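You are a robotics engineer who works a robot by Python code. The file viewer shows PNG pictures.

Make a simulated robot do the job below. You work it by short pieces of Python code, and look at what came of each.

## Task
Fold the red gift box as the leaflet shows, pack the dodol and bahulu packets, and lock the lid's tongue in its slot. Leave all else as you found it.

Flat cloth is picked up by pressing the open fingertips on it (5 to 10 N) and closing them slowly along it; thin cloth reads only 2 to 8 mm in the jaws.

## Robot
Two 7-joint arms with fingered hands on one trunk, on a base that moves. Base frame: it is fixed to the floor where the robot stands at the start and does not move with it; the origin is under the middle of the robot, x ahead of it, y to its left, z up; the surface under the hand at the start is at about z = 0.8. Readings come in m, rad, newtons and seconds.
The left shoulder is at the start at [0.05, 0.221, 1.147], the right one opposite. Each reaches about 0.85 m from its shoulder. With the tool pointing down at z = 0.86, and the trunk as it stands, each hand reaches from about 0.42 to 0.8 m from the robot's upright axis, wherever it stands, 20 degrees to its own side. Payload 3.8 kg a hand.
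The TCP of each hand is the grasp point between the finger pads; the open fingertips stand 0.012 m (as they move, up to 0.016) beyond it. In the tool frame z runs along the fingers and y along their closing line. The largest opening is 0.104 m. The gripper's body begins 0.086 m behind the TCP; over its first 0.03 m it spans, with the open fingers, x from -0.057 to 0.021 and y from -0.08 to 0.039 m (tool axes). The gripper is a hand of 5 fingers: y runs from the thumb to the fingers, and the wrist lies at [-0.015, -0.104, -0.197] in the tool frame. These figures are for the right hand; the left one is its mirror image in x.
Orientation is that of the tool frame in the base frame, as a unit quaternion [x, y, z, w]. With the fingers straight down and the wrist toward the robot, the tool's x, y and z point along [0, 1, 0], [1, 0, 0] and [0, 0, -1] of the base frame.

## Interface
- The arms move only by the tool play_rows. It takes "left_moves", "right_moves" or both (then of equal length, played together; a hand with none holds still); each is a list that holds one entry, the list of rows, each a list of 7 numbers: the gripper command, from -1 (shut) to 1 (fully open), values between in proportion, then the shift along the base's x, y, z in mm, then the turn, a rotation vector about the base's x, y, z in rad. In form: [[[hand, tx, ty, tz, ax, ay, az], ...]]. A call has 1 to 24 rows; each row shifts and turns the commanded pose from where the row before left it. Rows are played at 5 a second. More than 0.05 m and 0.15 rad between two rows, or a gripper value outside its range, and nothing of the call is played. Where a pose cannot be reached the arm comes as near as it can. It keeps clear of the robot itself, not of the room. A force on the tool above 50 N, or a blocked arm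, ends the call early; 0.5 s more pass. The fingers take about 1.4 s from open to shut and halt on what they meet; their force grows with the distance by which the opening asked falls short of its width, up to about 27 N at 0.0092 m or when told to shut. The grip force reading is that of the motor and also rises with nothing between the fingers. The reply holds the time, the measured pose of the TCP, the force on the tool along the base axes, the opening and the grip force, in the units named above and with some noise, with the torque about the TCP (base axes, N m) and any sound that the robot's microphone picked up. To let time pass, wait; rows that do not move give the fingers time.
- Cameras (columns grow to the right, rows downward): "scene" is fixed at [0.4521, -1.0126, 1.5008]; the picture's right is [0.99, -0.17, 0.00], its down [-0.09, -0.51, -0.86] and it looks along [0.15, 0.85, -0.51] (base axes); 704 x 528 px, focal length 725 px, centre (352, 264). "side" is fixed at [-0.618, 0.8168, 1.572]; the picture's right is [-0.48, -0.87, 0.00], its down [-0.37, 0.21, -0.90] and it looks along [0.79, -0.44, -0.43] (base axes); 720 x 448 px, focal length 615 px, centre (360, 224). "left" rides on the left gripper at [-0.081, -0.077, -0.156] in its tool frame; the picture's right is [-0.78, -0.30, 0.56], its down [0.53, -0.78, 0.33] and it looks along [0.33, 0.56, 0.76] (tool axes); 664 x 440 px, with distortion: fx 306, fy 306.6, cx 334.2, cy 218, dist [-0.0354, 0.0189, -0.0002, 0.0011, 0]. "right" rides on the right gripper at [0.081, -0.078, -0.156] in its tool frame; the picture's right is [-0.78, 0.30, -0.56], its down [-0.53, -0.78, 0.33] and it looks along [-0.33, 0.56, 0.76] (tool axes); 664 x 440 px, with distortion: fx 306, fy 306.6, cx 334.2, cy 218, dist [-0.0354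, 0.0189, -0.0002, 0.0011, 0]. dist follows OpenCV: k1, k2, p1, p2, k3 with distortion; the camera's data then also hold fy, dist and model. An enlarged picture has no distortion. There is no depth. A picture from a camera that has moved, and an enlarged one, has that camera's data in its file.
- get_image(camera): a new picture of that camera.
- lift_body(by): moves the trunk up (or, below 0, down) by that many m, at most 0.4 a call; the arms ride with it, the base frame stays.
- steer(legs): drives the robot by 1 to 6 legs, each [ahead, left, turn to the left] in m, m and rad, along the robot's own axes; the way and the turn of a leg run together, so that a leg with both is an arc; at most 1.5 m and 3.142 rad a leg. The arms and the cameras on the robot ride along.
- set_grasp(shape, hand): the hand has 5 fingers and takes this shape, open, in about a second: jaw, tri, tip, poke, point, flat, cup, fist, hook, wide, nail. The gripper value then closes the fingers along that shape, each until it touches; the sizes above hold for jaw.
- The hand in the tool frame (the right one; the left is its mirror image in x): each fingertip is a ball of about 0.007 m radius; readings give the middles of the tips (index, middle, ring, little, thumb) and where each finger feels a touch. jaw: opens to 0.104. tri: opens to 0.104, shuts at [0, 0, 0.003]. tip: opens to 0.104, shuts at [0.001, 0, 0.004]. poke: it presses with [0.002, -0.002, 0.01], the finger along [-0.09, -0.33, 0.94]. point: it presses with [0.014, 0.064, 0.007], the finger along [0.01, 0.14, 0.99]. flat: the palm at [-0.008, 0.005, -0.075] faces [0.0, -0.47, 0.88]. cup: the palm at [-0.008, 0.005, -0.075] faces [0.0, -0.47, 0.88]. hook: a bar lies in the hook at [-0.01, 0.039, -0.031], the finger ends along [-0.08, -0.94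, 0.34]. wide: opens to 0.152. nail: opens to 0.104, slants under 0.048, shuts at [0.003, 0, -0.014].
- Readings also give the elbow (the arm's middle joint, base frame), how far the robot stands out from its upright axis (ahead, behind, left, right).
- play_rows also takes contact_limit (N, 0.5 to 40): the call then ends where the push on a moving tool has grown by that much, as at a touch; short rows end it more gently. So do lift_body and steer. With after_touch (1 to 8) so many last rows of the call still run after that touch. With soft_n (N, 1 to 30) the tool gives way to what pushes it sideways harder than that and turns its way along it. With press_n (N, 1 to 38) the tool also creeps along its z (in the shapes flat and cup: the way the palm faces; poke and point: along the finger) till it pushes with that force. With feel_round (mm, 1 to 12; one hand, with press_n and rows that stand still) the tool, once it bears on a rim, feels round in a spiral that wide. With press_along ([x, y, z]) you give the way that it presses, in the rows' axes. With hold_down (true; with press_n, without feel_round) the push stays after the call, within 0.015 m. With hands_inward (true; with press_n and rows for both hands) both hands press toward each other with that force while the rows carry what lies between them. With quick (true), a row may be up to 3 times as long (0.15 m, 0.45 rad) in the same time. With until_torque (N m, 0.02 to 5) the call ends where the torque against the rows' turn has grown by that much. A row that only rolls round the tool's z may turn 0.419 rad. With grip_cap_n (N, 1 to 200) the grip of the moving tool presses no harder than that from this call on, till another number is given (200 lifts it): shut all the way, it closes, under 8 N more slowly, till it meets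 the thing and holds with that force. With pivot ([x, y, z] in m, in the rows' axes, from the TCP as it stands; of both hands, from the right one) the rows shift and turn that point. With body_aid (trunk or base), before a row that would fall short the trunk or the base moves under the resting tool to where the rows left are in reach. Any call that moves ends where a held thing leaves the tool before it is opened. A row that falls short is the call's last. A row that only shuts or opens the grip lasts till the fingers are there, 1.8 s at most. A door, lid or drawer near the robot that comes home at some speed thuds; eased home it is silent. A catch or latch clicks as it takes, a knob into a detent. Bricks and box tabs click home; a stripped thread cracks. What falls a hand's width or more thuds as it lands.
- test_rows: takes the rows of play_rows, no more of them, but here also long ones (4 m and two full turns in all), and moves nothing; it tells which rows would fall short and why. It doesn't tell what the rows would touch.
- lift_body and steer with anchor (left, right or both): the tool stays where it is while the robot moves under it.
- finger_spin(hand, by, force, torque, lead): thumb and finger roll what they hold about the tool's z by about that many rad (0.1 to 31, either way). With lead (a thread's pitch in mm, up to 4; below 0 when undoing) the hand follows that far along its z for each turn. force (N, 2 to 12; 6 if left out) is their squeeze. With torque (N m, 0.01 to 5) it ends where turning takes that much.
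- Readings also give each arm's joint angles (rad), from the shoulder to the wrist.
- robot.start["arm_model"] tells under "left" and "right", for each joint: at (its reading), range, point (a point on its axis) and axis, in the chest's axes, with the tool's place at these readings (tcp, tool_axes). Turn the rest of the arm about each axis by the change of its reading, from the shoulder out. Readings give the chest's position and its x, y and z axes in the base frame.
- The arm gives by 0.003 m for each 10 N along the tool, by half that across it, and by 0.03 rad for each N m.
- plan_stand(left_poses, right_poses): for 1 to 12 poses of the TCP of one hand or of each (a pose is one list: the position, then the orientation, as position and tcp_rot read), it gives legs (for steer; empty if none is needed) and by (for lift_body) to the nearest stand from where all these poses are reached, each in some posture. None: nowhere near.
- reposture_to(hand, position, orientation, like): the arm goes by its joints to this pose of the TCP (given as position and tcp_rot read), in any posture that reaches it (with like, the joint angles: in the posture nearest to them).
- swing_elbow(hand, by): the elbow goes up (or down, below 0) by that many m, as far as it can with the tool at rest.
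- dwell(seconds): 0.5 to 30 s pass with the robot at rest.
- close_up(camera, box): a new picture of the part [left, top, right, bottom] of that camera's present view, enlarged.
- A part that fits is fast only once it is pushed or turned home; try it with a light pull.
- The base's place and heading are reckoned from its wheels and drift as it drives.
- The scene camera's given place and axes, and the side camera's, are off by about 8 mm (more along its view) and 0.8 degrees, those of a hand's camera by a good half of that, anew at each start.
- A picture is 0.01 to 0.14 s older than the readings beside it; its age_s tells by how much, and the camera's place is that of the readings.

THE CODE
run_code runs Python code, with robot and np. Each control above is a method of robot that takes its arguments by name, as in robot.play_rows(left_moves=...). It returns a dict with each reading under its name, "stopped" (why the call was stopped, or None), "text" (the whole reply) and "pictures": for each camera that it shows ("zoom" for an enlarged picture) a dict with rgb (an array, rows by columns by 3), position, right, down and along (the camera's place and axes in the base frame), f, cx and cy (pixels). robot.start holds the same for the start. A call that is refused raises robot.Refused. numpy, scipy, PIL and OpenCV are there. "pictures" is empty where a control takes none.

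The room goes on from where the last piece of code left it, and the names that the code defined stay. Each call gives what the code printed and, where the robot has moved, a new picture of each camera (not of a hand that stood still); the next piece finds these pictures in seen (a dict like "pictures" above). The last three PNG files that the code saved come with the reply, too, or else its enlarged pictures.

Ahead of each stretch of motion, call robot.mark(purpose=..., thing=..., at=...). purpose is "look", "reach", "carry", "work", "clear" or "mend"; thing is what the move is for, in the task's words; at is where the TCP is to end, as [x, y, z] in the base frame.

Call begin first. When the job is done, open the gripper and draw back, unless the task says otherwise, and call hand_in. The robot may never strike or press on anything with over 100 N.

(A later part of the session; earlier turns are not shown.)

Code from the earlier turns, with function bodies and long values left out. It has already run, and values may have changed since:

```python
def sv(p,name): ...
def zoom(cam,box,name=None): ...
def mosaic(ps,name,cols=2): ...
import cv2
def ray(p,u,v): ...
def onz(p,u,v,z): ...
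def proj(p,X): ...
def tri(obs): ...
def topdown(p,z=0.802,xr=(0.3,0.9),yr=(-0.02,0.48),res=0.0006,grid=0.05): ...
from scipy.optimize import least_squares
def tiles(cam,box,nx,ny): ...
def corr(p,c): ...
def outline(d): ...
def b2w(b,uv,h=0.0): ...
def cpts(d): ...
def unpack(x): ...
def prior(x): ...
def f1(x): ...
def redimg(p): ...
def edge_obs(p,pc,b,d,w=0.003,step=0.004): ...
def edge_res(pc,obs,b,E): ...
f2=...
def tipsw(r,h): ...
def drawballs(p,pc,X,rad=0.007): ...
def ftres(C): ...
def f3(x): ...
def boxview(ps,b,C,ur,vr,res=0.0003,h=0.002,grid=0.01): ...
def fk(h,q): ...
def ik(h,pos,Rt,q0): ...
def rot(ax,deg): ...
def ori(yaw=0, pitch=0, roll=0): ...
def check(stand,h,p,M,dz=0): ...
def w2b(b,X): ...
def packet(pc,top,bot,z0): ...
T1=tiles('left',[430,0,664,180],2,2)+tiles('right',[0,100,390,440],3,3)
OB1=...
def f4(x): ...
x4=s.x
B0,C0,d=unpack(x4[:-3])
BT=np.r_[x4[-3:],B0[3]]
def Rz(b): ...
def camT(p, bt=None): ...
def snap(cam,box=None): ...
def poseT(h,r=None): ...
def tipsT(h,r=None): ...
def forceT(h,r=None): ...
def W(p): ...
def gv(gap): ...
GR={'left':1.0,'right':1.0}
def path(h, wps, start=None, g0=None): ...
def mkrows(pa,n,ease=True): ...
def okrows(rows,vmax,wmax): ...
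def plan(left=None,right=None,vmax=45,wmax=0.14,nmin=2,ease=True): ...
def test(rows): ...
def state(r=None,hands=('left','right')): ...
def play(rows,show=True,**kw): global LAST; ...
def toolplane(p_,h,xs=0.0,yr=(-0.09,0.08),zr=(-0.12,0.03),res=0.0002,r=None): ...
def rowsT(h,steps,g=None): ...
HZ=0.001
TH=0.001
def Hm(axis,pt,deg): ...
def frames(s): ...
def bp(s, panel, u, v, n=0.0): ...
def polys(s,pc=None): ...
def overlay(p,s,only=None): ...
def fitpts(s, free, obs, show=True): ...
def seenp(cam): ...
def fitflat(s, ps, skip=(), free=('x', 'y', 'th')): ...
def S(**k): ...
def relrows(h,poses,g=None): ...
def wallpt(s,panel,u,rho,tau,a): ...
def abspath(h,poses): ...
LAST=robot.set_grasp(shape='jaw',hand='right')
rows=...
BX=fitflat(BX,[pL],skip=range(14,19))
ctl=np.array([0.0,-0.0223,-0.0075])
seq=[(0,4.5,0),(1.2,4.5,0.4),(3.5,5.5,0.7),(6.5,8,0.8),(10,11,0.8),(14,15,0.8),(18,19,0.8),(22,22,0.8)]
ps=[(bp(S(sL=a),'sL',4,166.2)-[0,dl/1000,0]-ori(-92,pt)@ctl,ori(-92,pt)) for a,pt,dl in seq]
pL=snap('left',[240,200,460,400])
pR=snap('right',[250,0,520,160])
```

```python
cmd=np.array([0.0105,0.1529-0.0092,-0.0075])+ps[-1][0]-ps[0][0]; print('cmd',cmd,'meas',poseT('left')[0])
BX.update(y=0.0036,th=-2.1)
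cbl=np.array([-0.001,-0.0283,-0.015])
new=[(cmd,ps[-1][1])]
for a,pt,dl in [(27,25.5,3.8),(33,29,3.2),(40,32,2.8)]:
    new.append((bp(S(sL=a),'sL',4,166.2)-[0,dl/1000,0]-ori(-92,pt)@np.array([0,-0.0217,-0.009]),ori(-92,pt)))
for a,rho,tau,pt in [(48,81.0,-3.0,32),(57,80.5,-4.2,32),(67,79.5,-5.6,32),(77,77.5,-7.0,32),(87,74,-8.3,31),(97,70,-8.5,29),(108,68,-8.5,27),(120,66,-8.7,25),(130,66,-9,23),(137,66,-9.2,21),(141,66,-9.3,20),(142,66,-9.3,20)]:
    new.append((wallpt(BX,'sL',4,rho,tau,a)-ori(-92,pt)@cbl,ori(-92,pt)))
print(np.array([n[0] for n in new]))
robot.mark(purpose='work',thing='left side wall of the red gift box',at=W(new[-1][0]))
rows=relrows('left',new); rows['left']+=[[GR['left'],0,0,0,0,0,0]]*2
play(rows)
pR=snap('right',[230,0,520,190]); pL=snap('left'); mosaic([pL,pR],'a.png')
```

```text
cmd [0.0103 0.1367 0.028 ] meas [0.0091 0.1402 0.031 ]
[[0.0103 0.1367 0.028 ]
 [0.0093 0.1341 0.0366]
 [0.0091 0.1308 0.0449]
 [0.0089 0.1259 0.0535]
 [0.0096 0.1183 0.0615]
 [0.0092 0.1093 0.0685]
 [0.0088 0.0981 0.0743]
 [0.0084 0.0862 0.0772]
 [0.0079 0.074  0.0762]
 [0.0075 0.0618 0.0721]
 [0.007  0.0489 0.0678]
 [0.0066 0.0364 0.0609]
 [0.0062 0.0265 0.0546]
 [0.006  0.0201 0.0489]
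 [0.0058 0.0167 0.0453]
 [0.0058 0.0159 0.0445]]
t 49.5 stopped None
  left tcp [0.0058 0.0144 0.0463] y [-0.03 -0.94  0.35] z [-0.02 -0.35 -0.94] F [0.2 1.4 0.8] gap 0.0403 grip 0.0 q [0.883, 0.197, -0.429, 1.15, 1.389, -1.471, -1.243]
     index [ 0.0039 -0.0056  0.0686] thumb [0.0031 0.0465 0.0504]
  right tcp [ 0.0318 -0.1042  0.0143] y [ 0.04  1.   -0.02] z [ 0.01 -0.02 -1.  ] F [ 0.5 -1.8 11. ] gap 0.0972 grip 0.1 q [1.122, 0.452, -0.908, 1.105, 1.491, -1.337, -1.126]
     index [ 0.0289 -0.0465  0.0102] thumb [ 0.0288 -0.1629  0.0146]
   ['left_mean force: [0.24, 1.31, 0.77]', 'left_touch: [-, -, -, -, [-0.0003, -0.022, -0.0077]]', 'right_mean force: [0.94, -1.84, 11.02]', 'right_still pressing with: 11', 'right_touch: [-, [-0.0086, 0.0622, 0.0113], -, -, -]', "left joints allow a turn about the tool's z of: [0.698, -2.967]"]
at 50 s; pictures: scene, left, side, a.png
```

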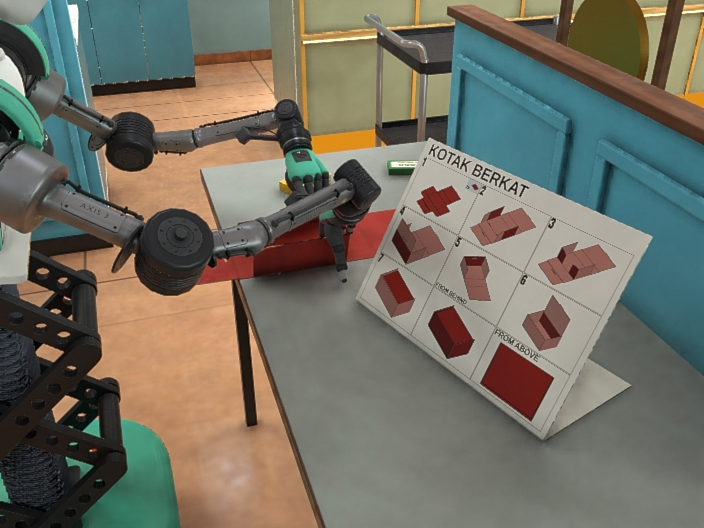

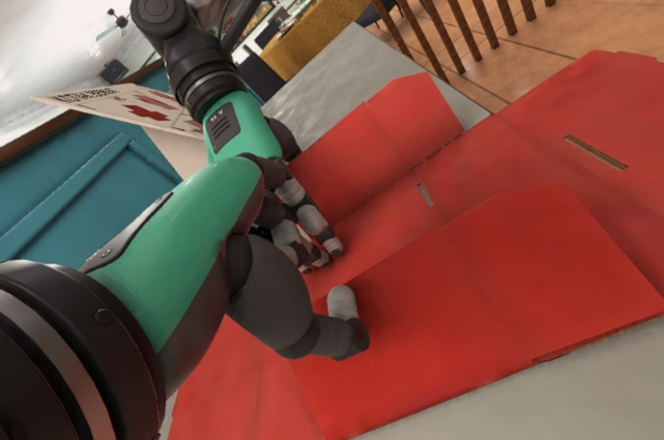

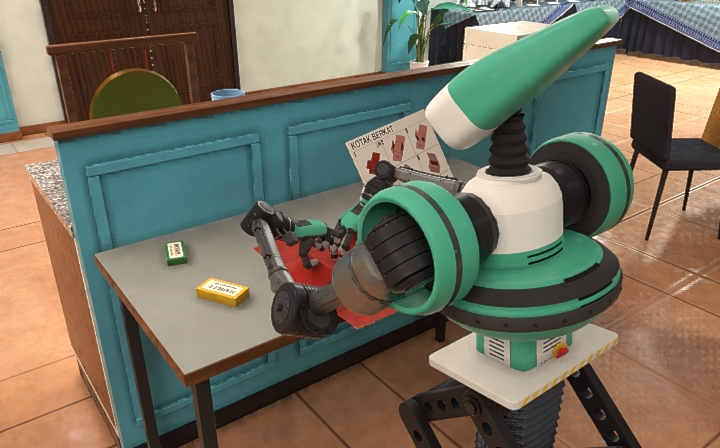

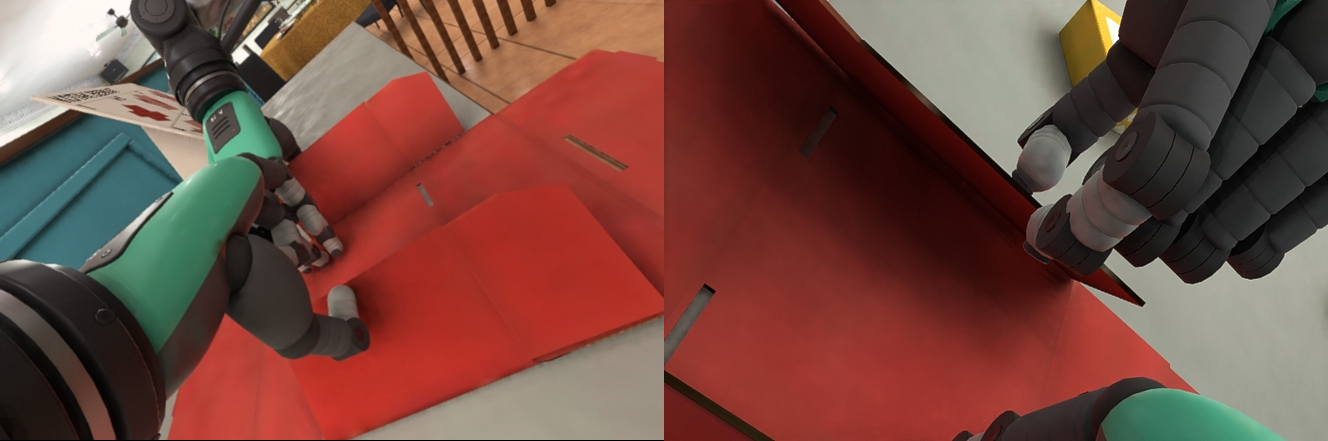

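```python
seq=[(136,67,-9.2,20),(126,68,-9,21),(112,69,-8.7,22),(97,70,-8.5,24),(82,70,-8.5,26),(70,70,-8.5,28),(62,70,-9,30),(59,70,-9,30)]
ps=[(wallpt(BX,'sL',4-i*4,rho,tau,a)-ori(-92,pt)@cbl,ori(-92,pt)) for i,(a,rho,tau,pt) in enumerate(seq)]
robot.mark(purpose='clear',thing='left side wall of the red gift box',at=W(ps[-1][0]))
play(abspath('left',ps))
pR=snap('right',[230,0,520,190]); pL=snap('left'); BX['sL']=70; mosaic([overlay(pL,BX),overlay(pR,BX)],'a.png')
```

```text
t 52.1 stopped None
  left tcp [-0.0185  0.1064  0.0587] y [-0.03 -0.87  0.49] z [-0.02 -0.49 -0.87] F [ 0.3  0.4 -0.1] gap 0.0403 grip 0.0 q [0.737, 0.351, -0.234, 1.253, 1.588, -1.593, -1.344]
     index [-0.0201  0.0903  0.0839] thumb [-0.018   0.1378  0.0581]
  right tcp [ 0.0305 -0.1031  0.0129] y [ 0.04  1.   -0.02] z [ 0.01 -0.02 -1.  ] F [ 0.4 -1.2 11.4] gap 0.0969 grip 0.1 q [1.122, 0.45, -0.908, 1.105, 1.491, -1.337, -1.126]
     index [ 0.0274 -0.0454  0.009 ] thumb [ 0.0276 -0.1618  0.0131]
   ['right_still pressing with: 11', 'right_touch: [-, [-0.008, 0.0623, 0.0109], -, -, -]', "left joints allow a turn about the tool's z of: [1.745, -2.793]"]
at 52 s; pictures: scene, left, side, a.png
```

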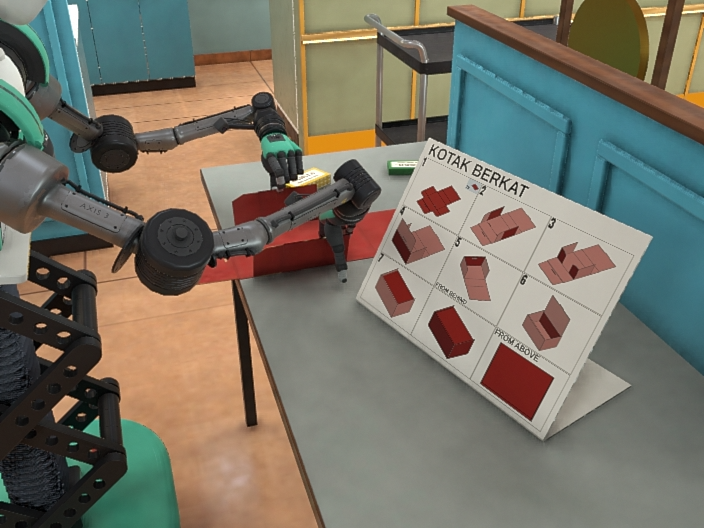

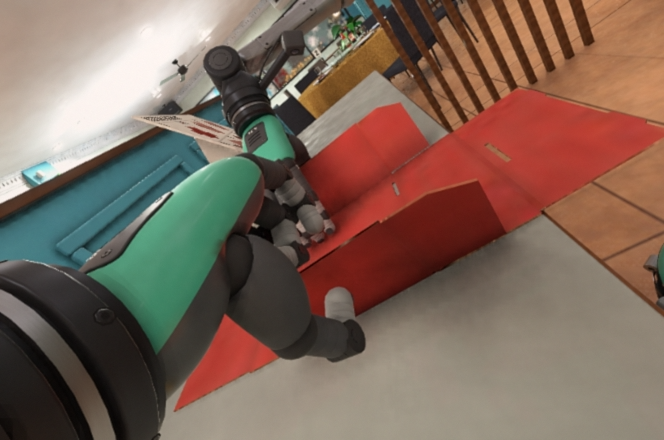

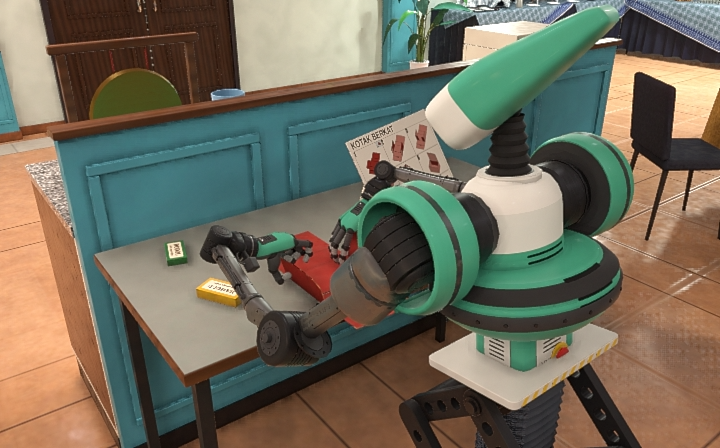

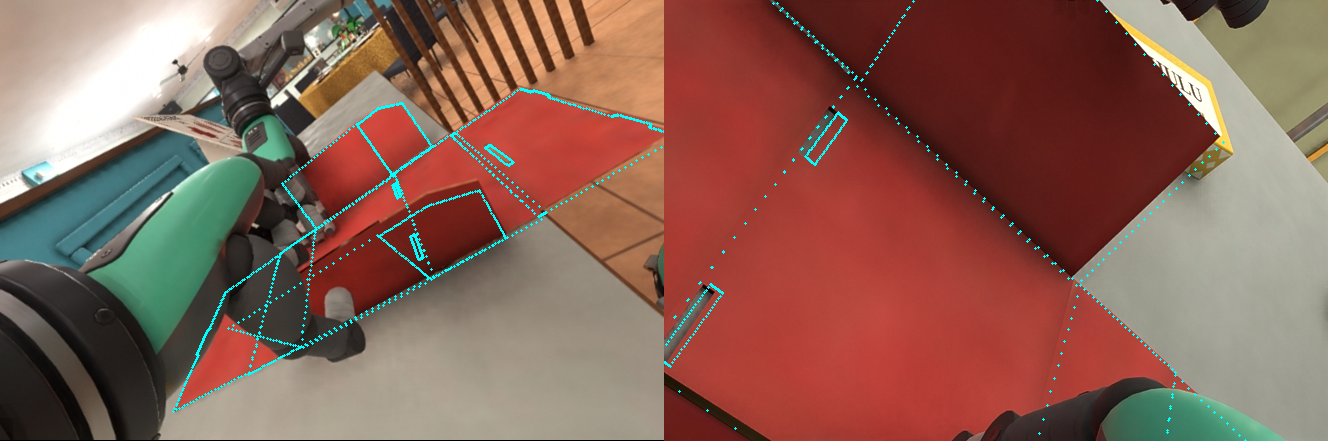

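```python
q1=snap('left',[340,85,520,255]); q2=snap('left',[470,80,664,230]); q3=snap('right',[40,0,330,200]); q4=snap('right',[230,0,520,190])
q5=snap('scene',[225,185,305,245]); q6=snap('scene',[240,225,350,290])
def big(p,k=2): return {'rgb':cv2.resize(np.asarray(p['rgb']).astype(np.uint8),None,fx=k,fy=k,interpolation=cv2.INTER_CUBIC)}
mosaic([q1,q2],'a.png'); mosaic([q3,q4],'b.png'); mosaic([q5,q6],'c.png')
```

```text
at 55 s; pictures: a.png, b.png, c.png
```

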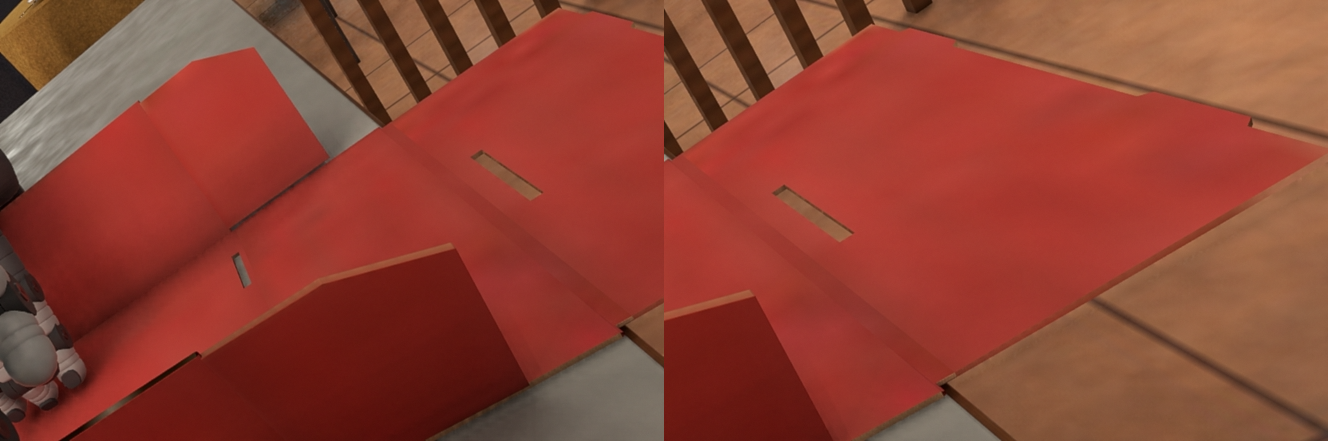

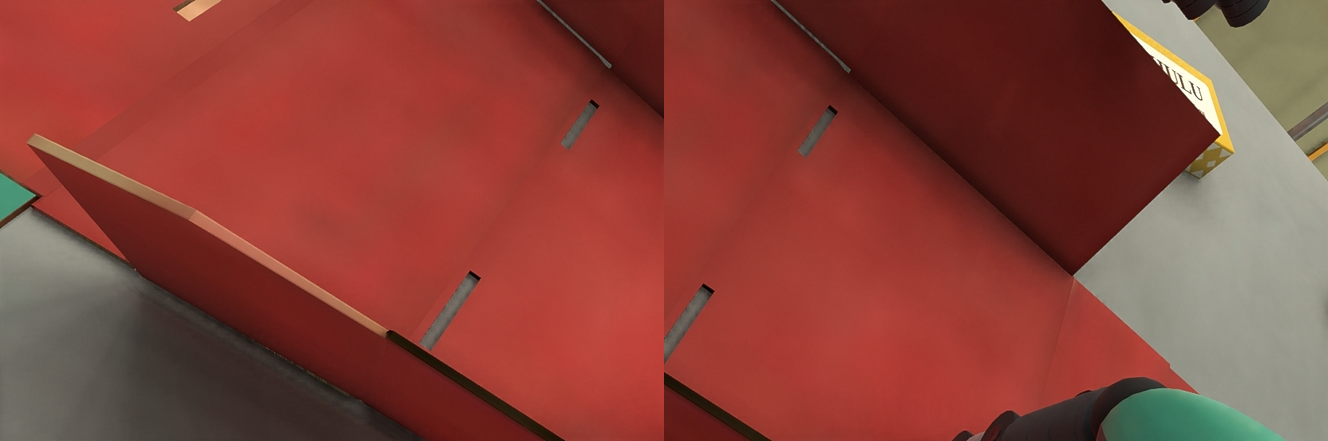

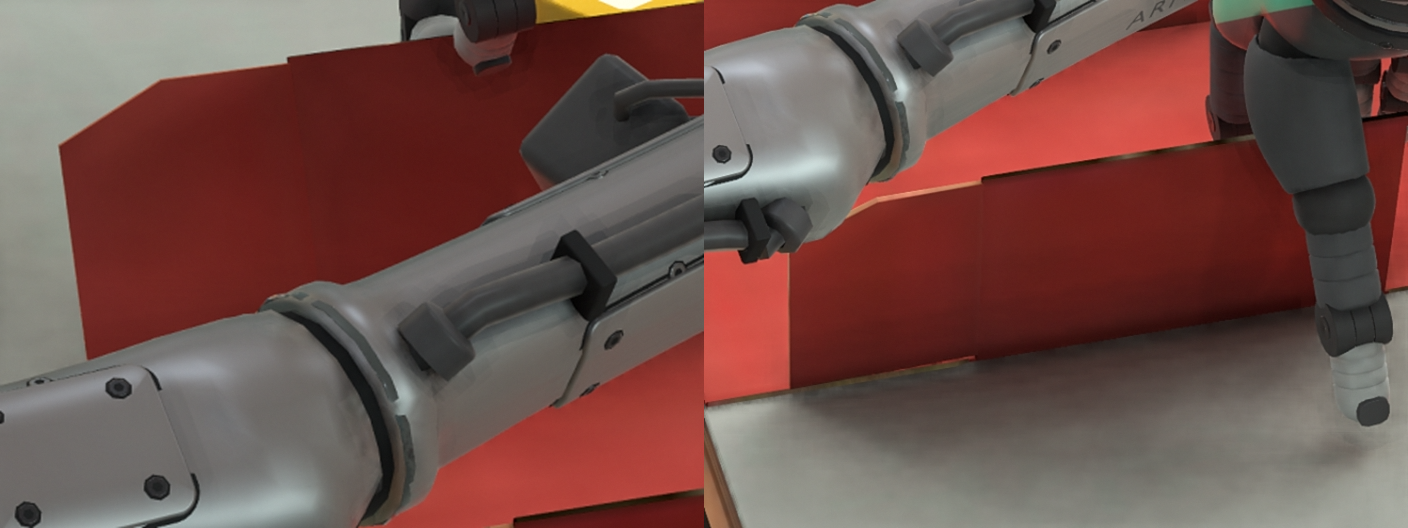

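```python
ob=[(q1,'eR',-114.9,-152.9,254,48),(q1,'eR',-90,-164.8,192,62),(q1,'sR',-60,-166.2,138,101),(q1,'eR',-114.9,-93,328,158),
(q1,'eL',-114.9,152.9,455,249),(q1,'eL',-90,164.8,323,285),(q1,'sL',-60,166.2,202,356),(q1,'eL',-114.9,93,529,382),
(q1,'inner',-150.5,-22,470,157),(q1,'inner',-155,-22,482,150),(q1,'inner',-155,22,543,191),(q1,'inner',-150.5,22,531,200),(q1,'front',-138,91.5,618,329),(q1,'floor',-56,-67.5,231,256),(q1,'floor',-60,-36,251,284),
(q2,'inner',-217.2,-85.5,209,27),
(q3,'eR',-114.9,-152.9,27,144),(q3,'eR',-90,-164.8,188,221),(q3,'sR',-60,-166.2,386,336),(q3,'floor',-56,-36,481,278),(q3,'floor',-60,-36,471,271),(q3,'floor',-56,-67.5,430,350),(q3,'floor',-56,67.5,600,105),(q3,'floor',-60,67.5,592,100),(q3,'floor',-56,36,568,150),(q3,'front',-138,-91.5,32,204),
(q4,'sL',62.5,166.2,557,135),(q4,'back',130,90.6,506,363),(q4,'floor',-56,67.5,174,110),
(q5,'eL',-114.9,152.9,60,146),(q5,'eL',-90,164.8,161,81),(q5,'sL',-60,166.2,288,58),(q6,'sR',-60,-166.2,278,179),(q6,'eR',-90,-164.8,175,202)]
HH=[0.001]
def frames(s):
    hz=HH[0]
    F=np.eye(4); F[:3,:3]=rot('z',s['th'])@rot('y',s['ry'])@rot('x',s['rx']); F[:3,3]=[s['x'],s['y'],s['z']]
    T={'floor':F,'slotL':F,'slotR':F}
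    T['sL']=F@Hm('x',(0,.0905,hz),s['sL']); T['sR']=F@Hm('x',(0,-.0905,hz),-s['sR'])
    T['eL']=T['sL']@Hm('y',(-.06,0,hz),s['eL']); T['eR']=T['sR']@Hm('y',(-.06,0,hz),s['eR'])
    T['front']=F@Hm('y',(-.0625,0,hz),s['f1']); T['strip']=T['front']@Hm('y',(-.138,0,hz),s['f2']); T['inner']=T['strip']@Hm('y',(-.143,0,hz),s['f3']); T['slot']=T['inner']
    T['back']=F@Hm('y',(.064,0,hz),-s['b1']); T['lid']=T['back']@Hm('y',(.13,0,hz),-s['b2'])
    return T
fr=['x','y','th','sR','sL','eR','eL','f2']
def f5(x):
    global B0,C0,BT
    xa=x[:len(x4)]; B0,C0,dd=unpack(xa[:-3]); BT=np.r_[xa[-3:],B0[3]]
    t=dict(BX); t.update(zip(fr,x[len(x4):-1])); HH[0]=x[-1]; T=frames(t); r=[]; pcs={}
    for o in ob:
        if id(o[0]) not in pcs: o[0]['bt']=BT; pcs[id(o[0])]=camT(o[0])
        pc=pcs[id(o[0])]
        c=T[o[1]]@np.array([o[2]/1000,o[3]/1000,HZ,1]); X=c[:3]+TH*np.sign((pc['position']-c[:3])@T[o[1]][:3,2])*T[o[1]][:3,2]
        r+=list((proj(pc,X)[0]-o[4:6])*((X-pc['position'])@pc['along'])/pc['f']*1000/0.3)
    return np.r_[r,0.4*f2(xa[:-3])[:-len(prior(xa[:-3]))],prior(xa[:-3]),ftres(C0),0.4*np.concatenate([edge_res(corr(p,C0[p['cam']]),o,BT,outline(dd))/1.5 for p,o in zip(T1,OB1)]),(B0[3]-0.8002)/0.0005]
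xs=np.r_[x4,[BX[k] for k in fr],0.001]
s=least_squares(f5,xs,loss='soft_l1',x_scale=np.r_[np.full(len(x4),0.005),.002,.002,1,1,1,1,1,1,.001],max_nfev=25); x5=s.x; rr=f5(x5)
print(B0,BT,C0,dict(zip(fr,x5[len(x4):-1].round(4))),x5[-1]); print((rr[:2*len(ob)]*0.3).round(1)); print(ftres(C0).round(1))
```

```text
[0.5755 0.2149 0.1496 0.8009] [0.5769 0.2183 0.15   0.8009] {'scene': array([-0.0032,  0.0054, -0.0125, -0.0003,  0.0074,  0.0034]), 'side': array([ 0.0056, -0.0003,  0.0095,  0.001 ,  0.0059,  0.0029]), 'left': array([-0.0012,  0.0035, -0.0096, -0.0076,  0.0021,  0.0064]), 'right': array([ 0.0004, -0.0018,  0.0022,  0.0009, -0.0138,  0.0003])} {'x': np.float64(-0.0009), 'y': np.float64(0.0037), 'th': np.float64(-1.03), 'sR': np.float64(71.9519), 'sL': np.float64(72.9524), 'eR': np.float64(-1.8928), 'eL': np.float64(-0.974), 'f2': np.float64(-1.1735)} 0.000869154373890026
[-0.1 -0.3  0.1  0.  -0.4  0.5  0.9 -0.3  0.3 -0.5  0.3 -0.3 -0.6  0.4
  0.2  0.  -0.   0.2 -0.1  0.   0.   0.2 -0.6  0.   0.2  0.3  0.2  0.3
  0.3 -0.7 -0.5  0.1 -0.4 -0.1 -0.2 -0.4  0.1 -0.1  0.1 -0.1 -0.4 -0.5
  0.4 -0.1 -0.2  0.6 -0.4 -0.3  0.5  0.1  1.   0.3 -0.2 -0.1  0.8  0.4
  0.2  1.  -0.3  0.3 -0.1  0.1  0.4  0.1  0.5  0.2 -0.2  0. ]
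[-1.3 -1.8 -0.1 -0.8  0.3 -0.1 -0.8  0.2 -0.8 -0.2 -1.9 -0.1 -0.8  0.1
 -0.3 -0.4 -2.4  1.3 -1.5  0.6  0.4 -0.1 -0.6 -0.  -0.1 -0.7 -1.5 -2.6
  1.6 -0.9  1.1 -0.4]
at 55 s; pictures: none, as the robot has not moved
```

```python
HH[0]=0.001
BX.update(x=-0.0009,y=0.0037,th=-1.03,sR=72,sL=73)
TB=np.array([0,-0.0593,0.0022])
def earpt(side,s_,e_,L,rho,tau):
    t=dict(BX); t['s'+side]=s_; t['e'+side]=e_
    return bp(t,'e'+side,-60-L,(1 if side=='L' else -1)*(90.5+rho),tau)
M0=ori(-75,30); p0=earpt('L',73,0,38,34,-19)-M0@TB
robot.mark(purpose='reach',thing='left ear of the red gift box',at=W(p0))
p,M=poseT('left')
rows=plan(left=[(p+[-0.02,-0.004,0.003],ori(-86,30),gv(0.085)),(p+[-0.045,-0.017,0.002],ori(-80,30),1),(p0,M0,1)],vmax=14)
play(rows,show=False)
LAST=robot.set_grasp(shape='jaw',hand='left'); GR['left']=1.0; state()
seq=[(78,8,38,-10,-72),(83,22,38,-9.5,-66),(85,38,38,-9,-59),(85,55,38,-9,-52),(84,72,38,-9,-45),(82,89,38,-9,-37),(78,105,38,-9,-29),(75,119,38,-9,-22),(72,130,38,-9,-17),(71,136,38,-9,-15)]
ps=[(earpt('L',s_,e_,L,30,tau)-ori(yw,30)@TB,ori(yw,30)) for s_,e_,L,tau,yw in seq]
rows=abspath('left',ps); rows['left']+=[[1,0,0,0,0,0,0]]*2
test(rows)
```

```text
t 58.1 stopped None
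  left tcp [-0.0835  0.0763  0.059 ] y [ 0.22 -0.84  0.5 ] z [ 0.13 -0.49 -0.86] F [ 0.7 -0.   1.1] gap 0.099 grip 0.1 q [0.314, 0.415, -0.162, 1.847, 1.45, -1.262, -1.016]
     index [-0.0761  0.0254  0.0861] thumb [-0.0963  0.1235  0.028 ]
  right tcp [ 0.0306 -0.1028  0.0136] y [ 0.04  1.   -0.02] z [ 0.   -0.02 -1.  ] F [-0.2 -1.8 10.7] gap 0.0969 grip 0.0 q [1.124, 0.45, -0.909, 1.105, 1.491, -1.337, -1.124]
     index [ 0.0276 -0.0451  0.0096] thumb [ 0.0276 -0.1615  0.0139]
   ['right_still pressing with: 11', 'right_touch: [-, [-0.0077, 0.0619, 0.0109], -, -, -]']
12 rows: every row is in reach
left fingertips at the last pose, as now bent (base frame): [[0.628, 0.269, 0.898], [0.63, 0.286, 0.896], [0.627, 0.303, 0.897], [0.619, 0.319, 0.912], [0.528, 0.286, 0.84]]
at 58 s; pictures: scene, left, side
```

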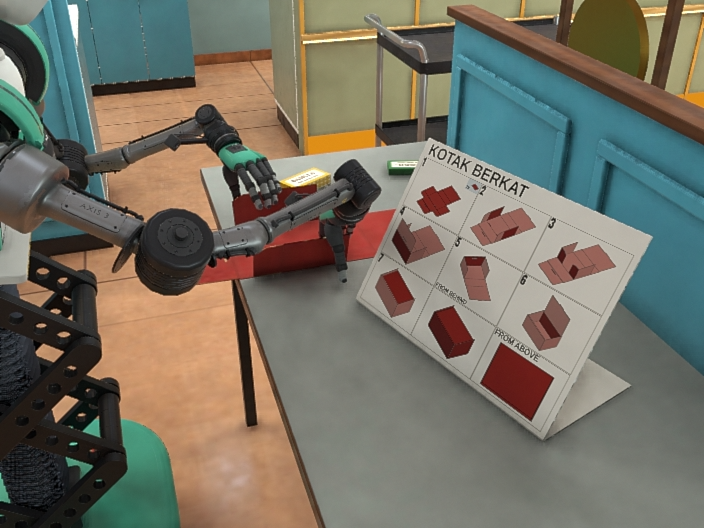

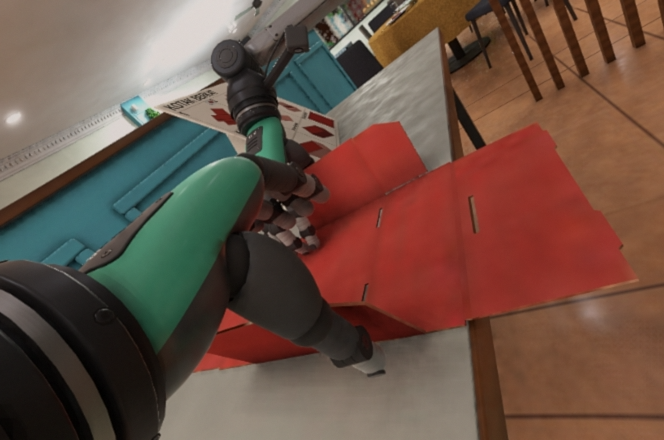

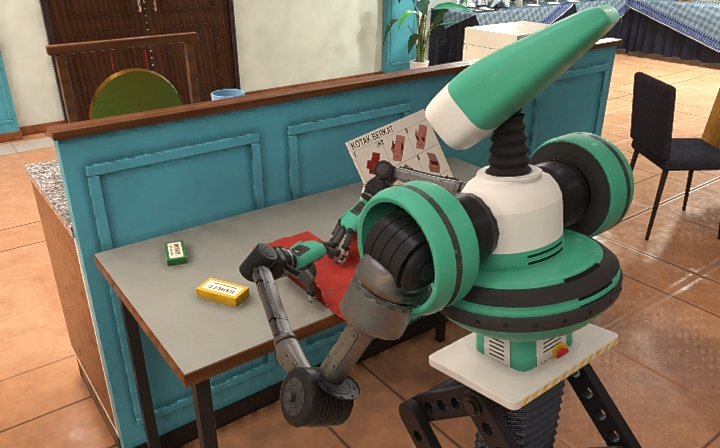

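```python
robot.mark(purpose='work',thing='left ear of the red gift box',at=W(ps[-1][0]))
play(rows)
pR=snap('right',[150,0,520,230]); pL=snap('left'); mosaic([overlay(pL,S(sL=71,eL=136),['sL','eL']),overlay(pR,S(sL=71,eL=136),['sL','eL'])],'a.png')
```

```text
t 61.7 stopped None
  left tcp [0.0086 0.0612 0.0698] y [ 0.84 -0.22  0.5 ] z [ 0.48 -0.14 -0.86] F [-0.5 -0.8  0.4] gap 0.0998 grip 0.1 q [0.239, 0.124, -0.363, 2.018, -0.03, -0.904, 0.199]
     index [0.0565 0.0424 0.0969] thumb [-0.0387  0.0734  0.0389]
  right tcp [ 0.0304 -0.1026  0.0135] y [ 0.04  1.   -0.02] z [ 0.01 -0.02 -1.  ] F [ 1.4 -0.9 10.1] gap 0.0966 grip 0.1 q [1.124, 0.45, -0.909, 1.103, 1.491, -1.337, -1.126]
     index [ 0.0274 -0.0449  0.0094] thumb [ 0.0275 -0.1614  0.0138]
   ['left_mean force: [-0.11, -0.18, 0.46]', 'left_touch: [-, -, -, -, [0.0055, -0.0568, 0.0055]]', 'right_mean force: [0.27, -1.4, 10.94]', 'right_still pressing with: 11', 'right_touch: [-, [-0.0083, 0.0619, 0.0105], -, -, -]', "left joints allow a turn about the tool's z of: [4.189, -0.349]"]
at 62 s; pictures: scene, left, side, a.png
```

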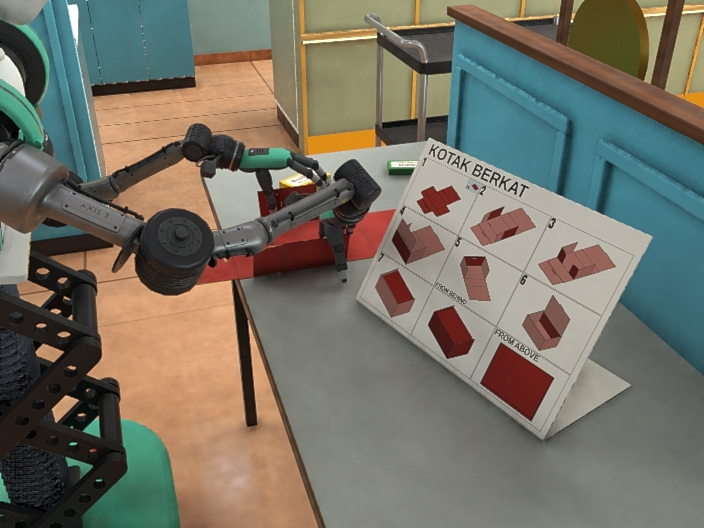

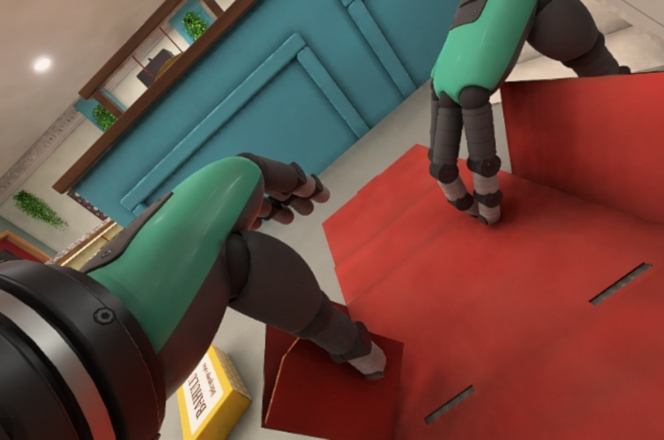

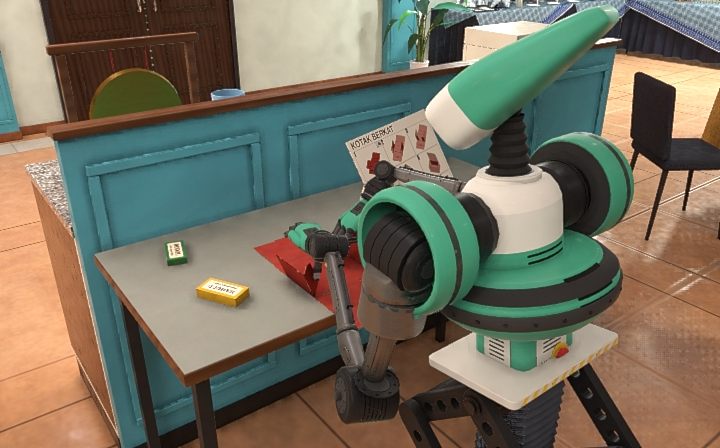

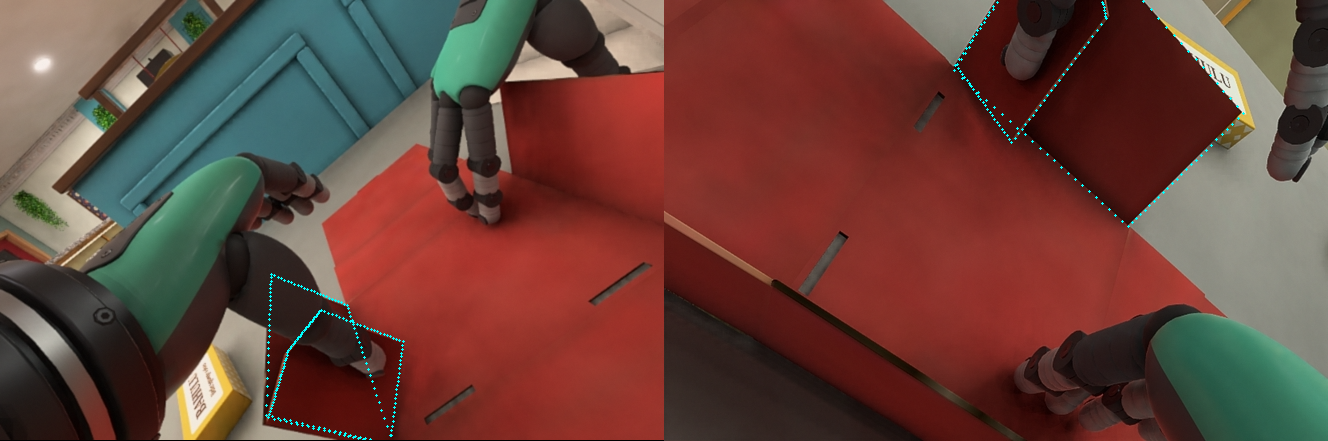

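```python
def at_thumb(P_,M): return (np.array(P_)-M@TB,M,1)
Mh=rot('y',5)@ori(-91,-3)
wps=[at_thumb(earpt('L',73,115,38,36,-9),ori(-20,29)),at_thumb(earpt('L',74,92,38,48,-9.5),ori(-26,27)),at_thumb(earpt('L',74,72,36,64,-11),ori(-32,24)),
 at_thumb((-0.078,0.098,0.096),ori(-42,19)),at_thumb((-0.03,0.135,0.103),ori(-62,10)),at_thumb((0.025,0.158,0.088),rot('y',3)@ori(-85,0)),((0.04,0.102,0.045),Mh,1),((0.04,0.102,0.019),Mh,1)]
robot.mark(purpose='reach',thing='floor of the red gift box',at=W((0.04,0.102,0.013)))
play(plan(left=wps,vmax=26,wmax=0.14))
robot.mark(purpose='work',thing='hold the floor of the red gift box down',at=W((0.04,0.102,0.012)))
play(rowsT('left',[(0,0,-3),(0,0,0),(0,0,0),(0,0,0)]),press_n=12,hold_down=True)
pR=snap('right',[150,0,520,230]); pL=snap('left'); mosaic([overlay(pL,S(sL=73,eL=70)),overlay(pR,S(sL=73,eL=70),['sL','eL'])],'a.png')
```

```text
t 68.4 stopped None
  left tcp [0.041  0.1016 0.0187] y [-0.02 -1.   -0.05] z [-0.08  0.06 -1.  ] F [ 0.3 -0.  -0.5] gap 0.0942 grip 0.2 q [1.14, 0.215, -0.618, 0.827, 1.213, -1.576, -1.257]
     index [0.0337 0.0441 0.0138] thumb [0.0422 0.1605 0.0206]
  right tcp [ 0.0304 -0.1023  0.014 ] y [ 0.04  1.   -0.02] z [ 0.01 -0.02 -1.  ] F [ 0.4 -0.5 11.1] gap 0.0974 grip 0.0 q [1.122, 0.45, -0.908, 1.107, 1.491, -1.337, -1.124]
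     index [ 0.0274 -0.0446  0.0099] thumb [ 0.0274 -0.1611  0.0143]
   ['right_still pressing with: 11', 'right_touch: [-, [-0.0082, 0.0623, 0.0123], -, -, -]', "left joints allow a turn about the tool's z of: [0.175, -3.142]"]
t 69.8 stopped None
  left tcp [0.041  0.1019 0.0146] y [-0.02 -1.   -0.03] z [-0.07  0.03 -1.  ] F [-1.2  1.4 11.5] gap 0.0936 grip 0.1 q [1.126, 0.216, -0.604, 0.827, 1.223, -1.56, -1.278]
     index [0.0337 0.0443 0.011 ] thumb [0.0421 0.1609 0.0151]
  right tcp [ 0.0304 -0.1018  0.0138] y [ 0.04  1.   -0.02] z [ 0.01 -0.02 -1.  ] F [ 1.2 -1.5 10.8] gap 0.097 grip 0.1 q [1.122, 0.45, -0.908, 1.103, 1.489, -1.335, -1.126]
     index [ 0.0276 -0.0441  0.0097] thumb [ 0.0273 -0.1606  0.0141]
   ['left_mean force: [-0.73, 1.71, 11.94]', 'left_still pressing with: 12', 'left_touch: [-, [0.0156, 0.0609, 0.0107], -, -, -]', 'right_mean force: [1.2, -1.23, 9.49]', 'right_still pressing with: 11', 'right_touch: [-, [-0.0078, 0.0618, 0.0111], -, -, -]', "left joints allow a turn about the tool's z of: [0.175, -3.142]"]
at 70 s; pictures: scene, left, side, a.png
```

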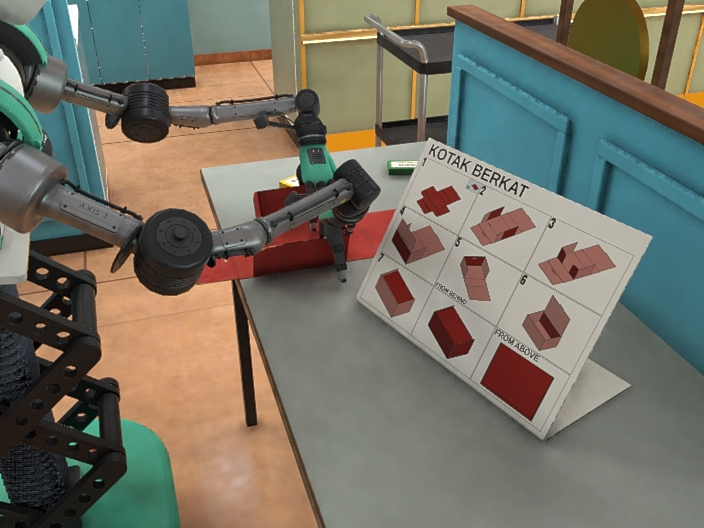

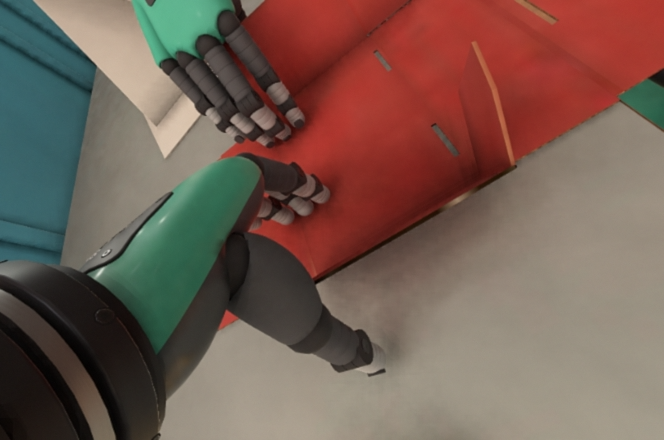

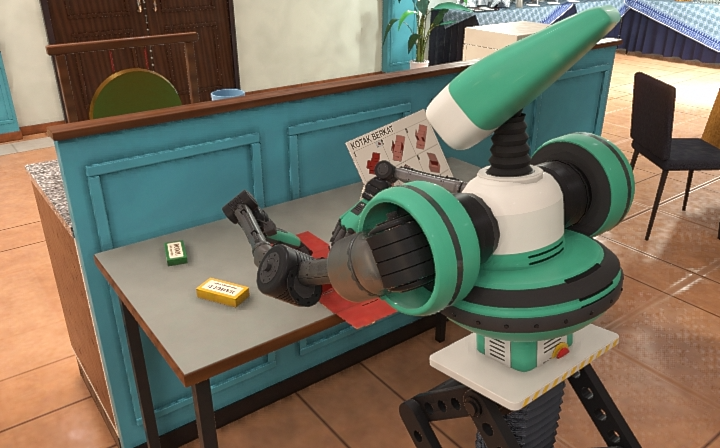

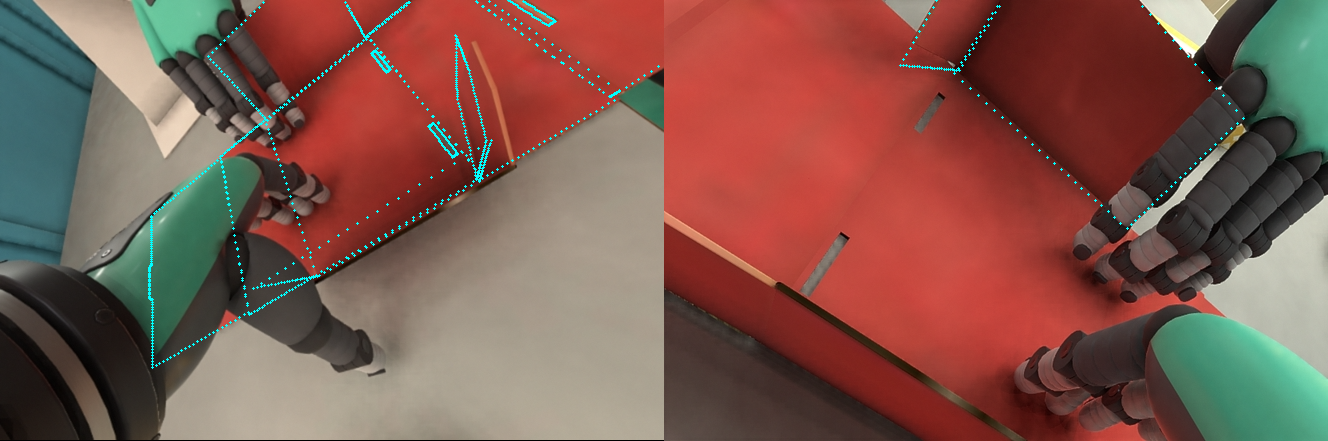

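```python
q1=snap('left',[400,20,600,200]); q3=snap('right',[40,0,330,200]); mosaic([q1,q3],'a.png')
t=fitpts(BX,['sL','eL'],[(pL,'sL',-60,166.2,514,163),(pL,'eL',-90,164.8,494,90),(pL,'eL',-114.9,152.9,471,42)])
```

```text
{'sL': 62.3812, 'eL': 69.6553} res mm [-1.8  1.2 -1.2  0.5  0.8  0. ]
at 72 s; pictures: a.png
```

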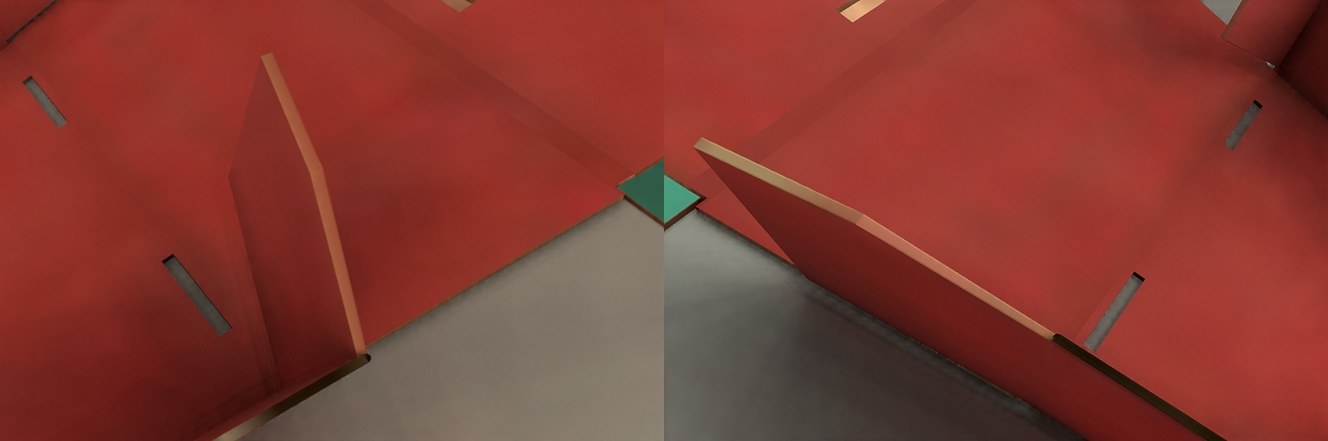

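```python
BX.update(sL=63,eL=70)
def plan2(h,start,wps,vmax=45,wmax=0.14,nmin=2):
    pa=path(h,wps,start=start)
    for n in range(nmin,200):
        r=mkrows(pa,n)
        if okrows(r,vmax,wmax): return {h:r}
M0=ori(75,30); p0=earpt('R',72,0,38,34,-19)-M0@TB
robot.mark(purpose='reach',thing='right ear of the red gift box',at=W(p0))
rows=plan2('right',(np.array([0.0283,-0.1048,0.009]),ori(88,-3)),[((0.018,-0.103,0.028),ori(87,4),1),((-0.035,-0.092,0.05),ori(82,19),1),(p0,M0,1)],vmax=28,wmax=0.12)
play(rows); print(p0)
seq=[(78,8,38,-10,72),(83,22,38,-9.5,66),(85,38,38,-9,59),(85,55,38,-9,52),(84,72,38,-9,45),(82,89,38,-9,37),(79,105,38,-9,29),(76,119,38,-9,22),(74,130,38,-9,17),(73,136,38,-9,15)]
ps=[(earpt('R',s_,e_,L,30,tau)-ori(yw,30)@TB,ori(yw,30)) for s_,e_,L,tau,yw in seq]
rows=abspath('right',ps); rows['right']+=[[1,0,0,0,0,0,0]]*2
r=robot.test_rows(right_moves=[rows['right']]); print(r['text'])
if 'every row is in reach' in r['text']:
    robot.mark(purpose='work',thing='right ear of the red gift box',at=W(ps[-1][0]))
    play(rows)
pL=snap('left',[200,0,520,200]); pR=snap('right'); mosaic([overlay(pL,S(sR=73,eR=136),['sR','eR']),overlay(pR,S(sR=73,eR=136),['sR','eR','sL','eL'])],'a.png')
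```

```text
t 74.9 stopped None
  left tcp [0.0411 0.1022 0.0151] y [-0.03 -1.   -0.02] z [-0.07  0.03 -1.  ] F [-1.9  3.4 13.2] gap 0.0945 grip 0.1 q [1.126, 0.218, -0.604, 0.827, 1.227, -1.562, -1.279]
     index [0.0337 0.0446 0.0118] thumb [0.0424 0.1612 0.0153]
  right tcp [-0.0865 -0.0627  0.0563] y [0.23 0.83 0.5 ] z [ 0.13  0.49 -0.86] F [ 0.1  0.1 -0.2] gap 0.0972 grip 0.0 q [0.503, 0.798, -0.572, 1.852, 1.77, -0.866, -1.011]
     index [-0.0784 -0.0119  0.0829] thumb [-0.1002 -0.1112  0.0259]
   ['left_still pressing with: 12', 'left_touch: [-, [0.0153, 0.0622, 0.0114], -, -, -]', "right joints allow a turn about the tool's z of: [2.443, -2.618]"]
[-0.088  -0.0651  0.059 ]
every row is in reach
right fingertips at the last pose, as now bent (base frame): [[0.637, 0.195, 0.898], [0.645, 0.18, 0.898], [0.65, 0.164, 0.901], [0.645, 0.146, 0.916], [0.546, 0.149, 0.842]]
t 77.9 stopped None
  left tcp [0.0427 0.1017 0.0156] y [-0.03 -1.   -0.02] z [-0.07  0.03 -1.  ] F [-1.9  3.3 13.6] gap 0.0945 grip 0.1 q [1.127, 0.216, -0.604, 0.824, 1.227, -1.562, -1.281]
     index [0.0352 0.0442 0.0123] thumb [0.044  0.1607 0.0158]
  right tcp [ 0.0057 -0.0515  0.0713] y [0.84 0.23 0.5 ] z [ 0.48  0.13 -0.87] F [-0.5  0.3  1.3] gap 0.0956 grip 0.0 q [0.307, 0.257, -0.473, 2.019, -0.054, -0.925, 0.382]
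     index [ 0.0538 -0.0329  0.0975] thumb [-0.0395 -0.064   0.0417]
   ['left_mean force: [-2.41, 2.65, 12.79]', 'left_still pressing with: 12', 'left_touch: [-, [0.0144, 0.0621, 0.0123], -, -, -]', 'right_mean force: [-0.29, -0.02, 0.43]', 'right_touch: [-, -, -, -, [-0.0068, -0.0526, 0.0058]]', "right joints allow a turn about the tool's z of: [0.698, -4.189]"]
at 78 s; pictures: scene, right, side, a.png
```

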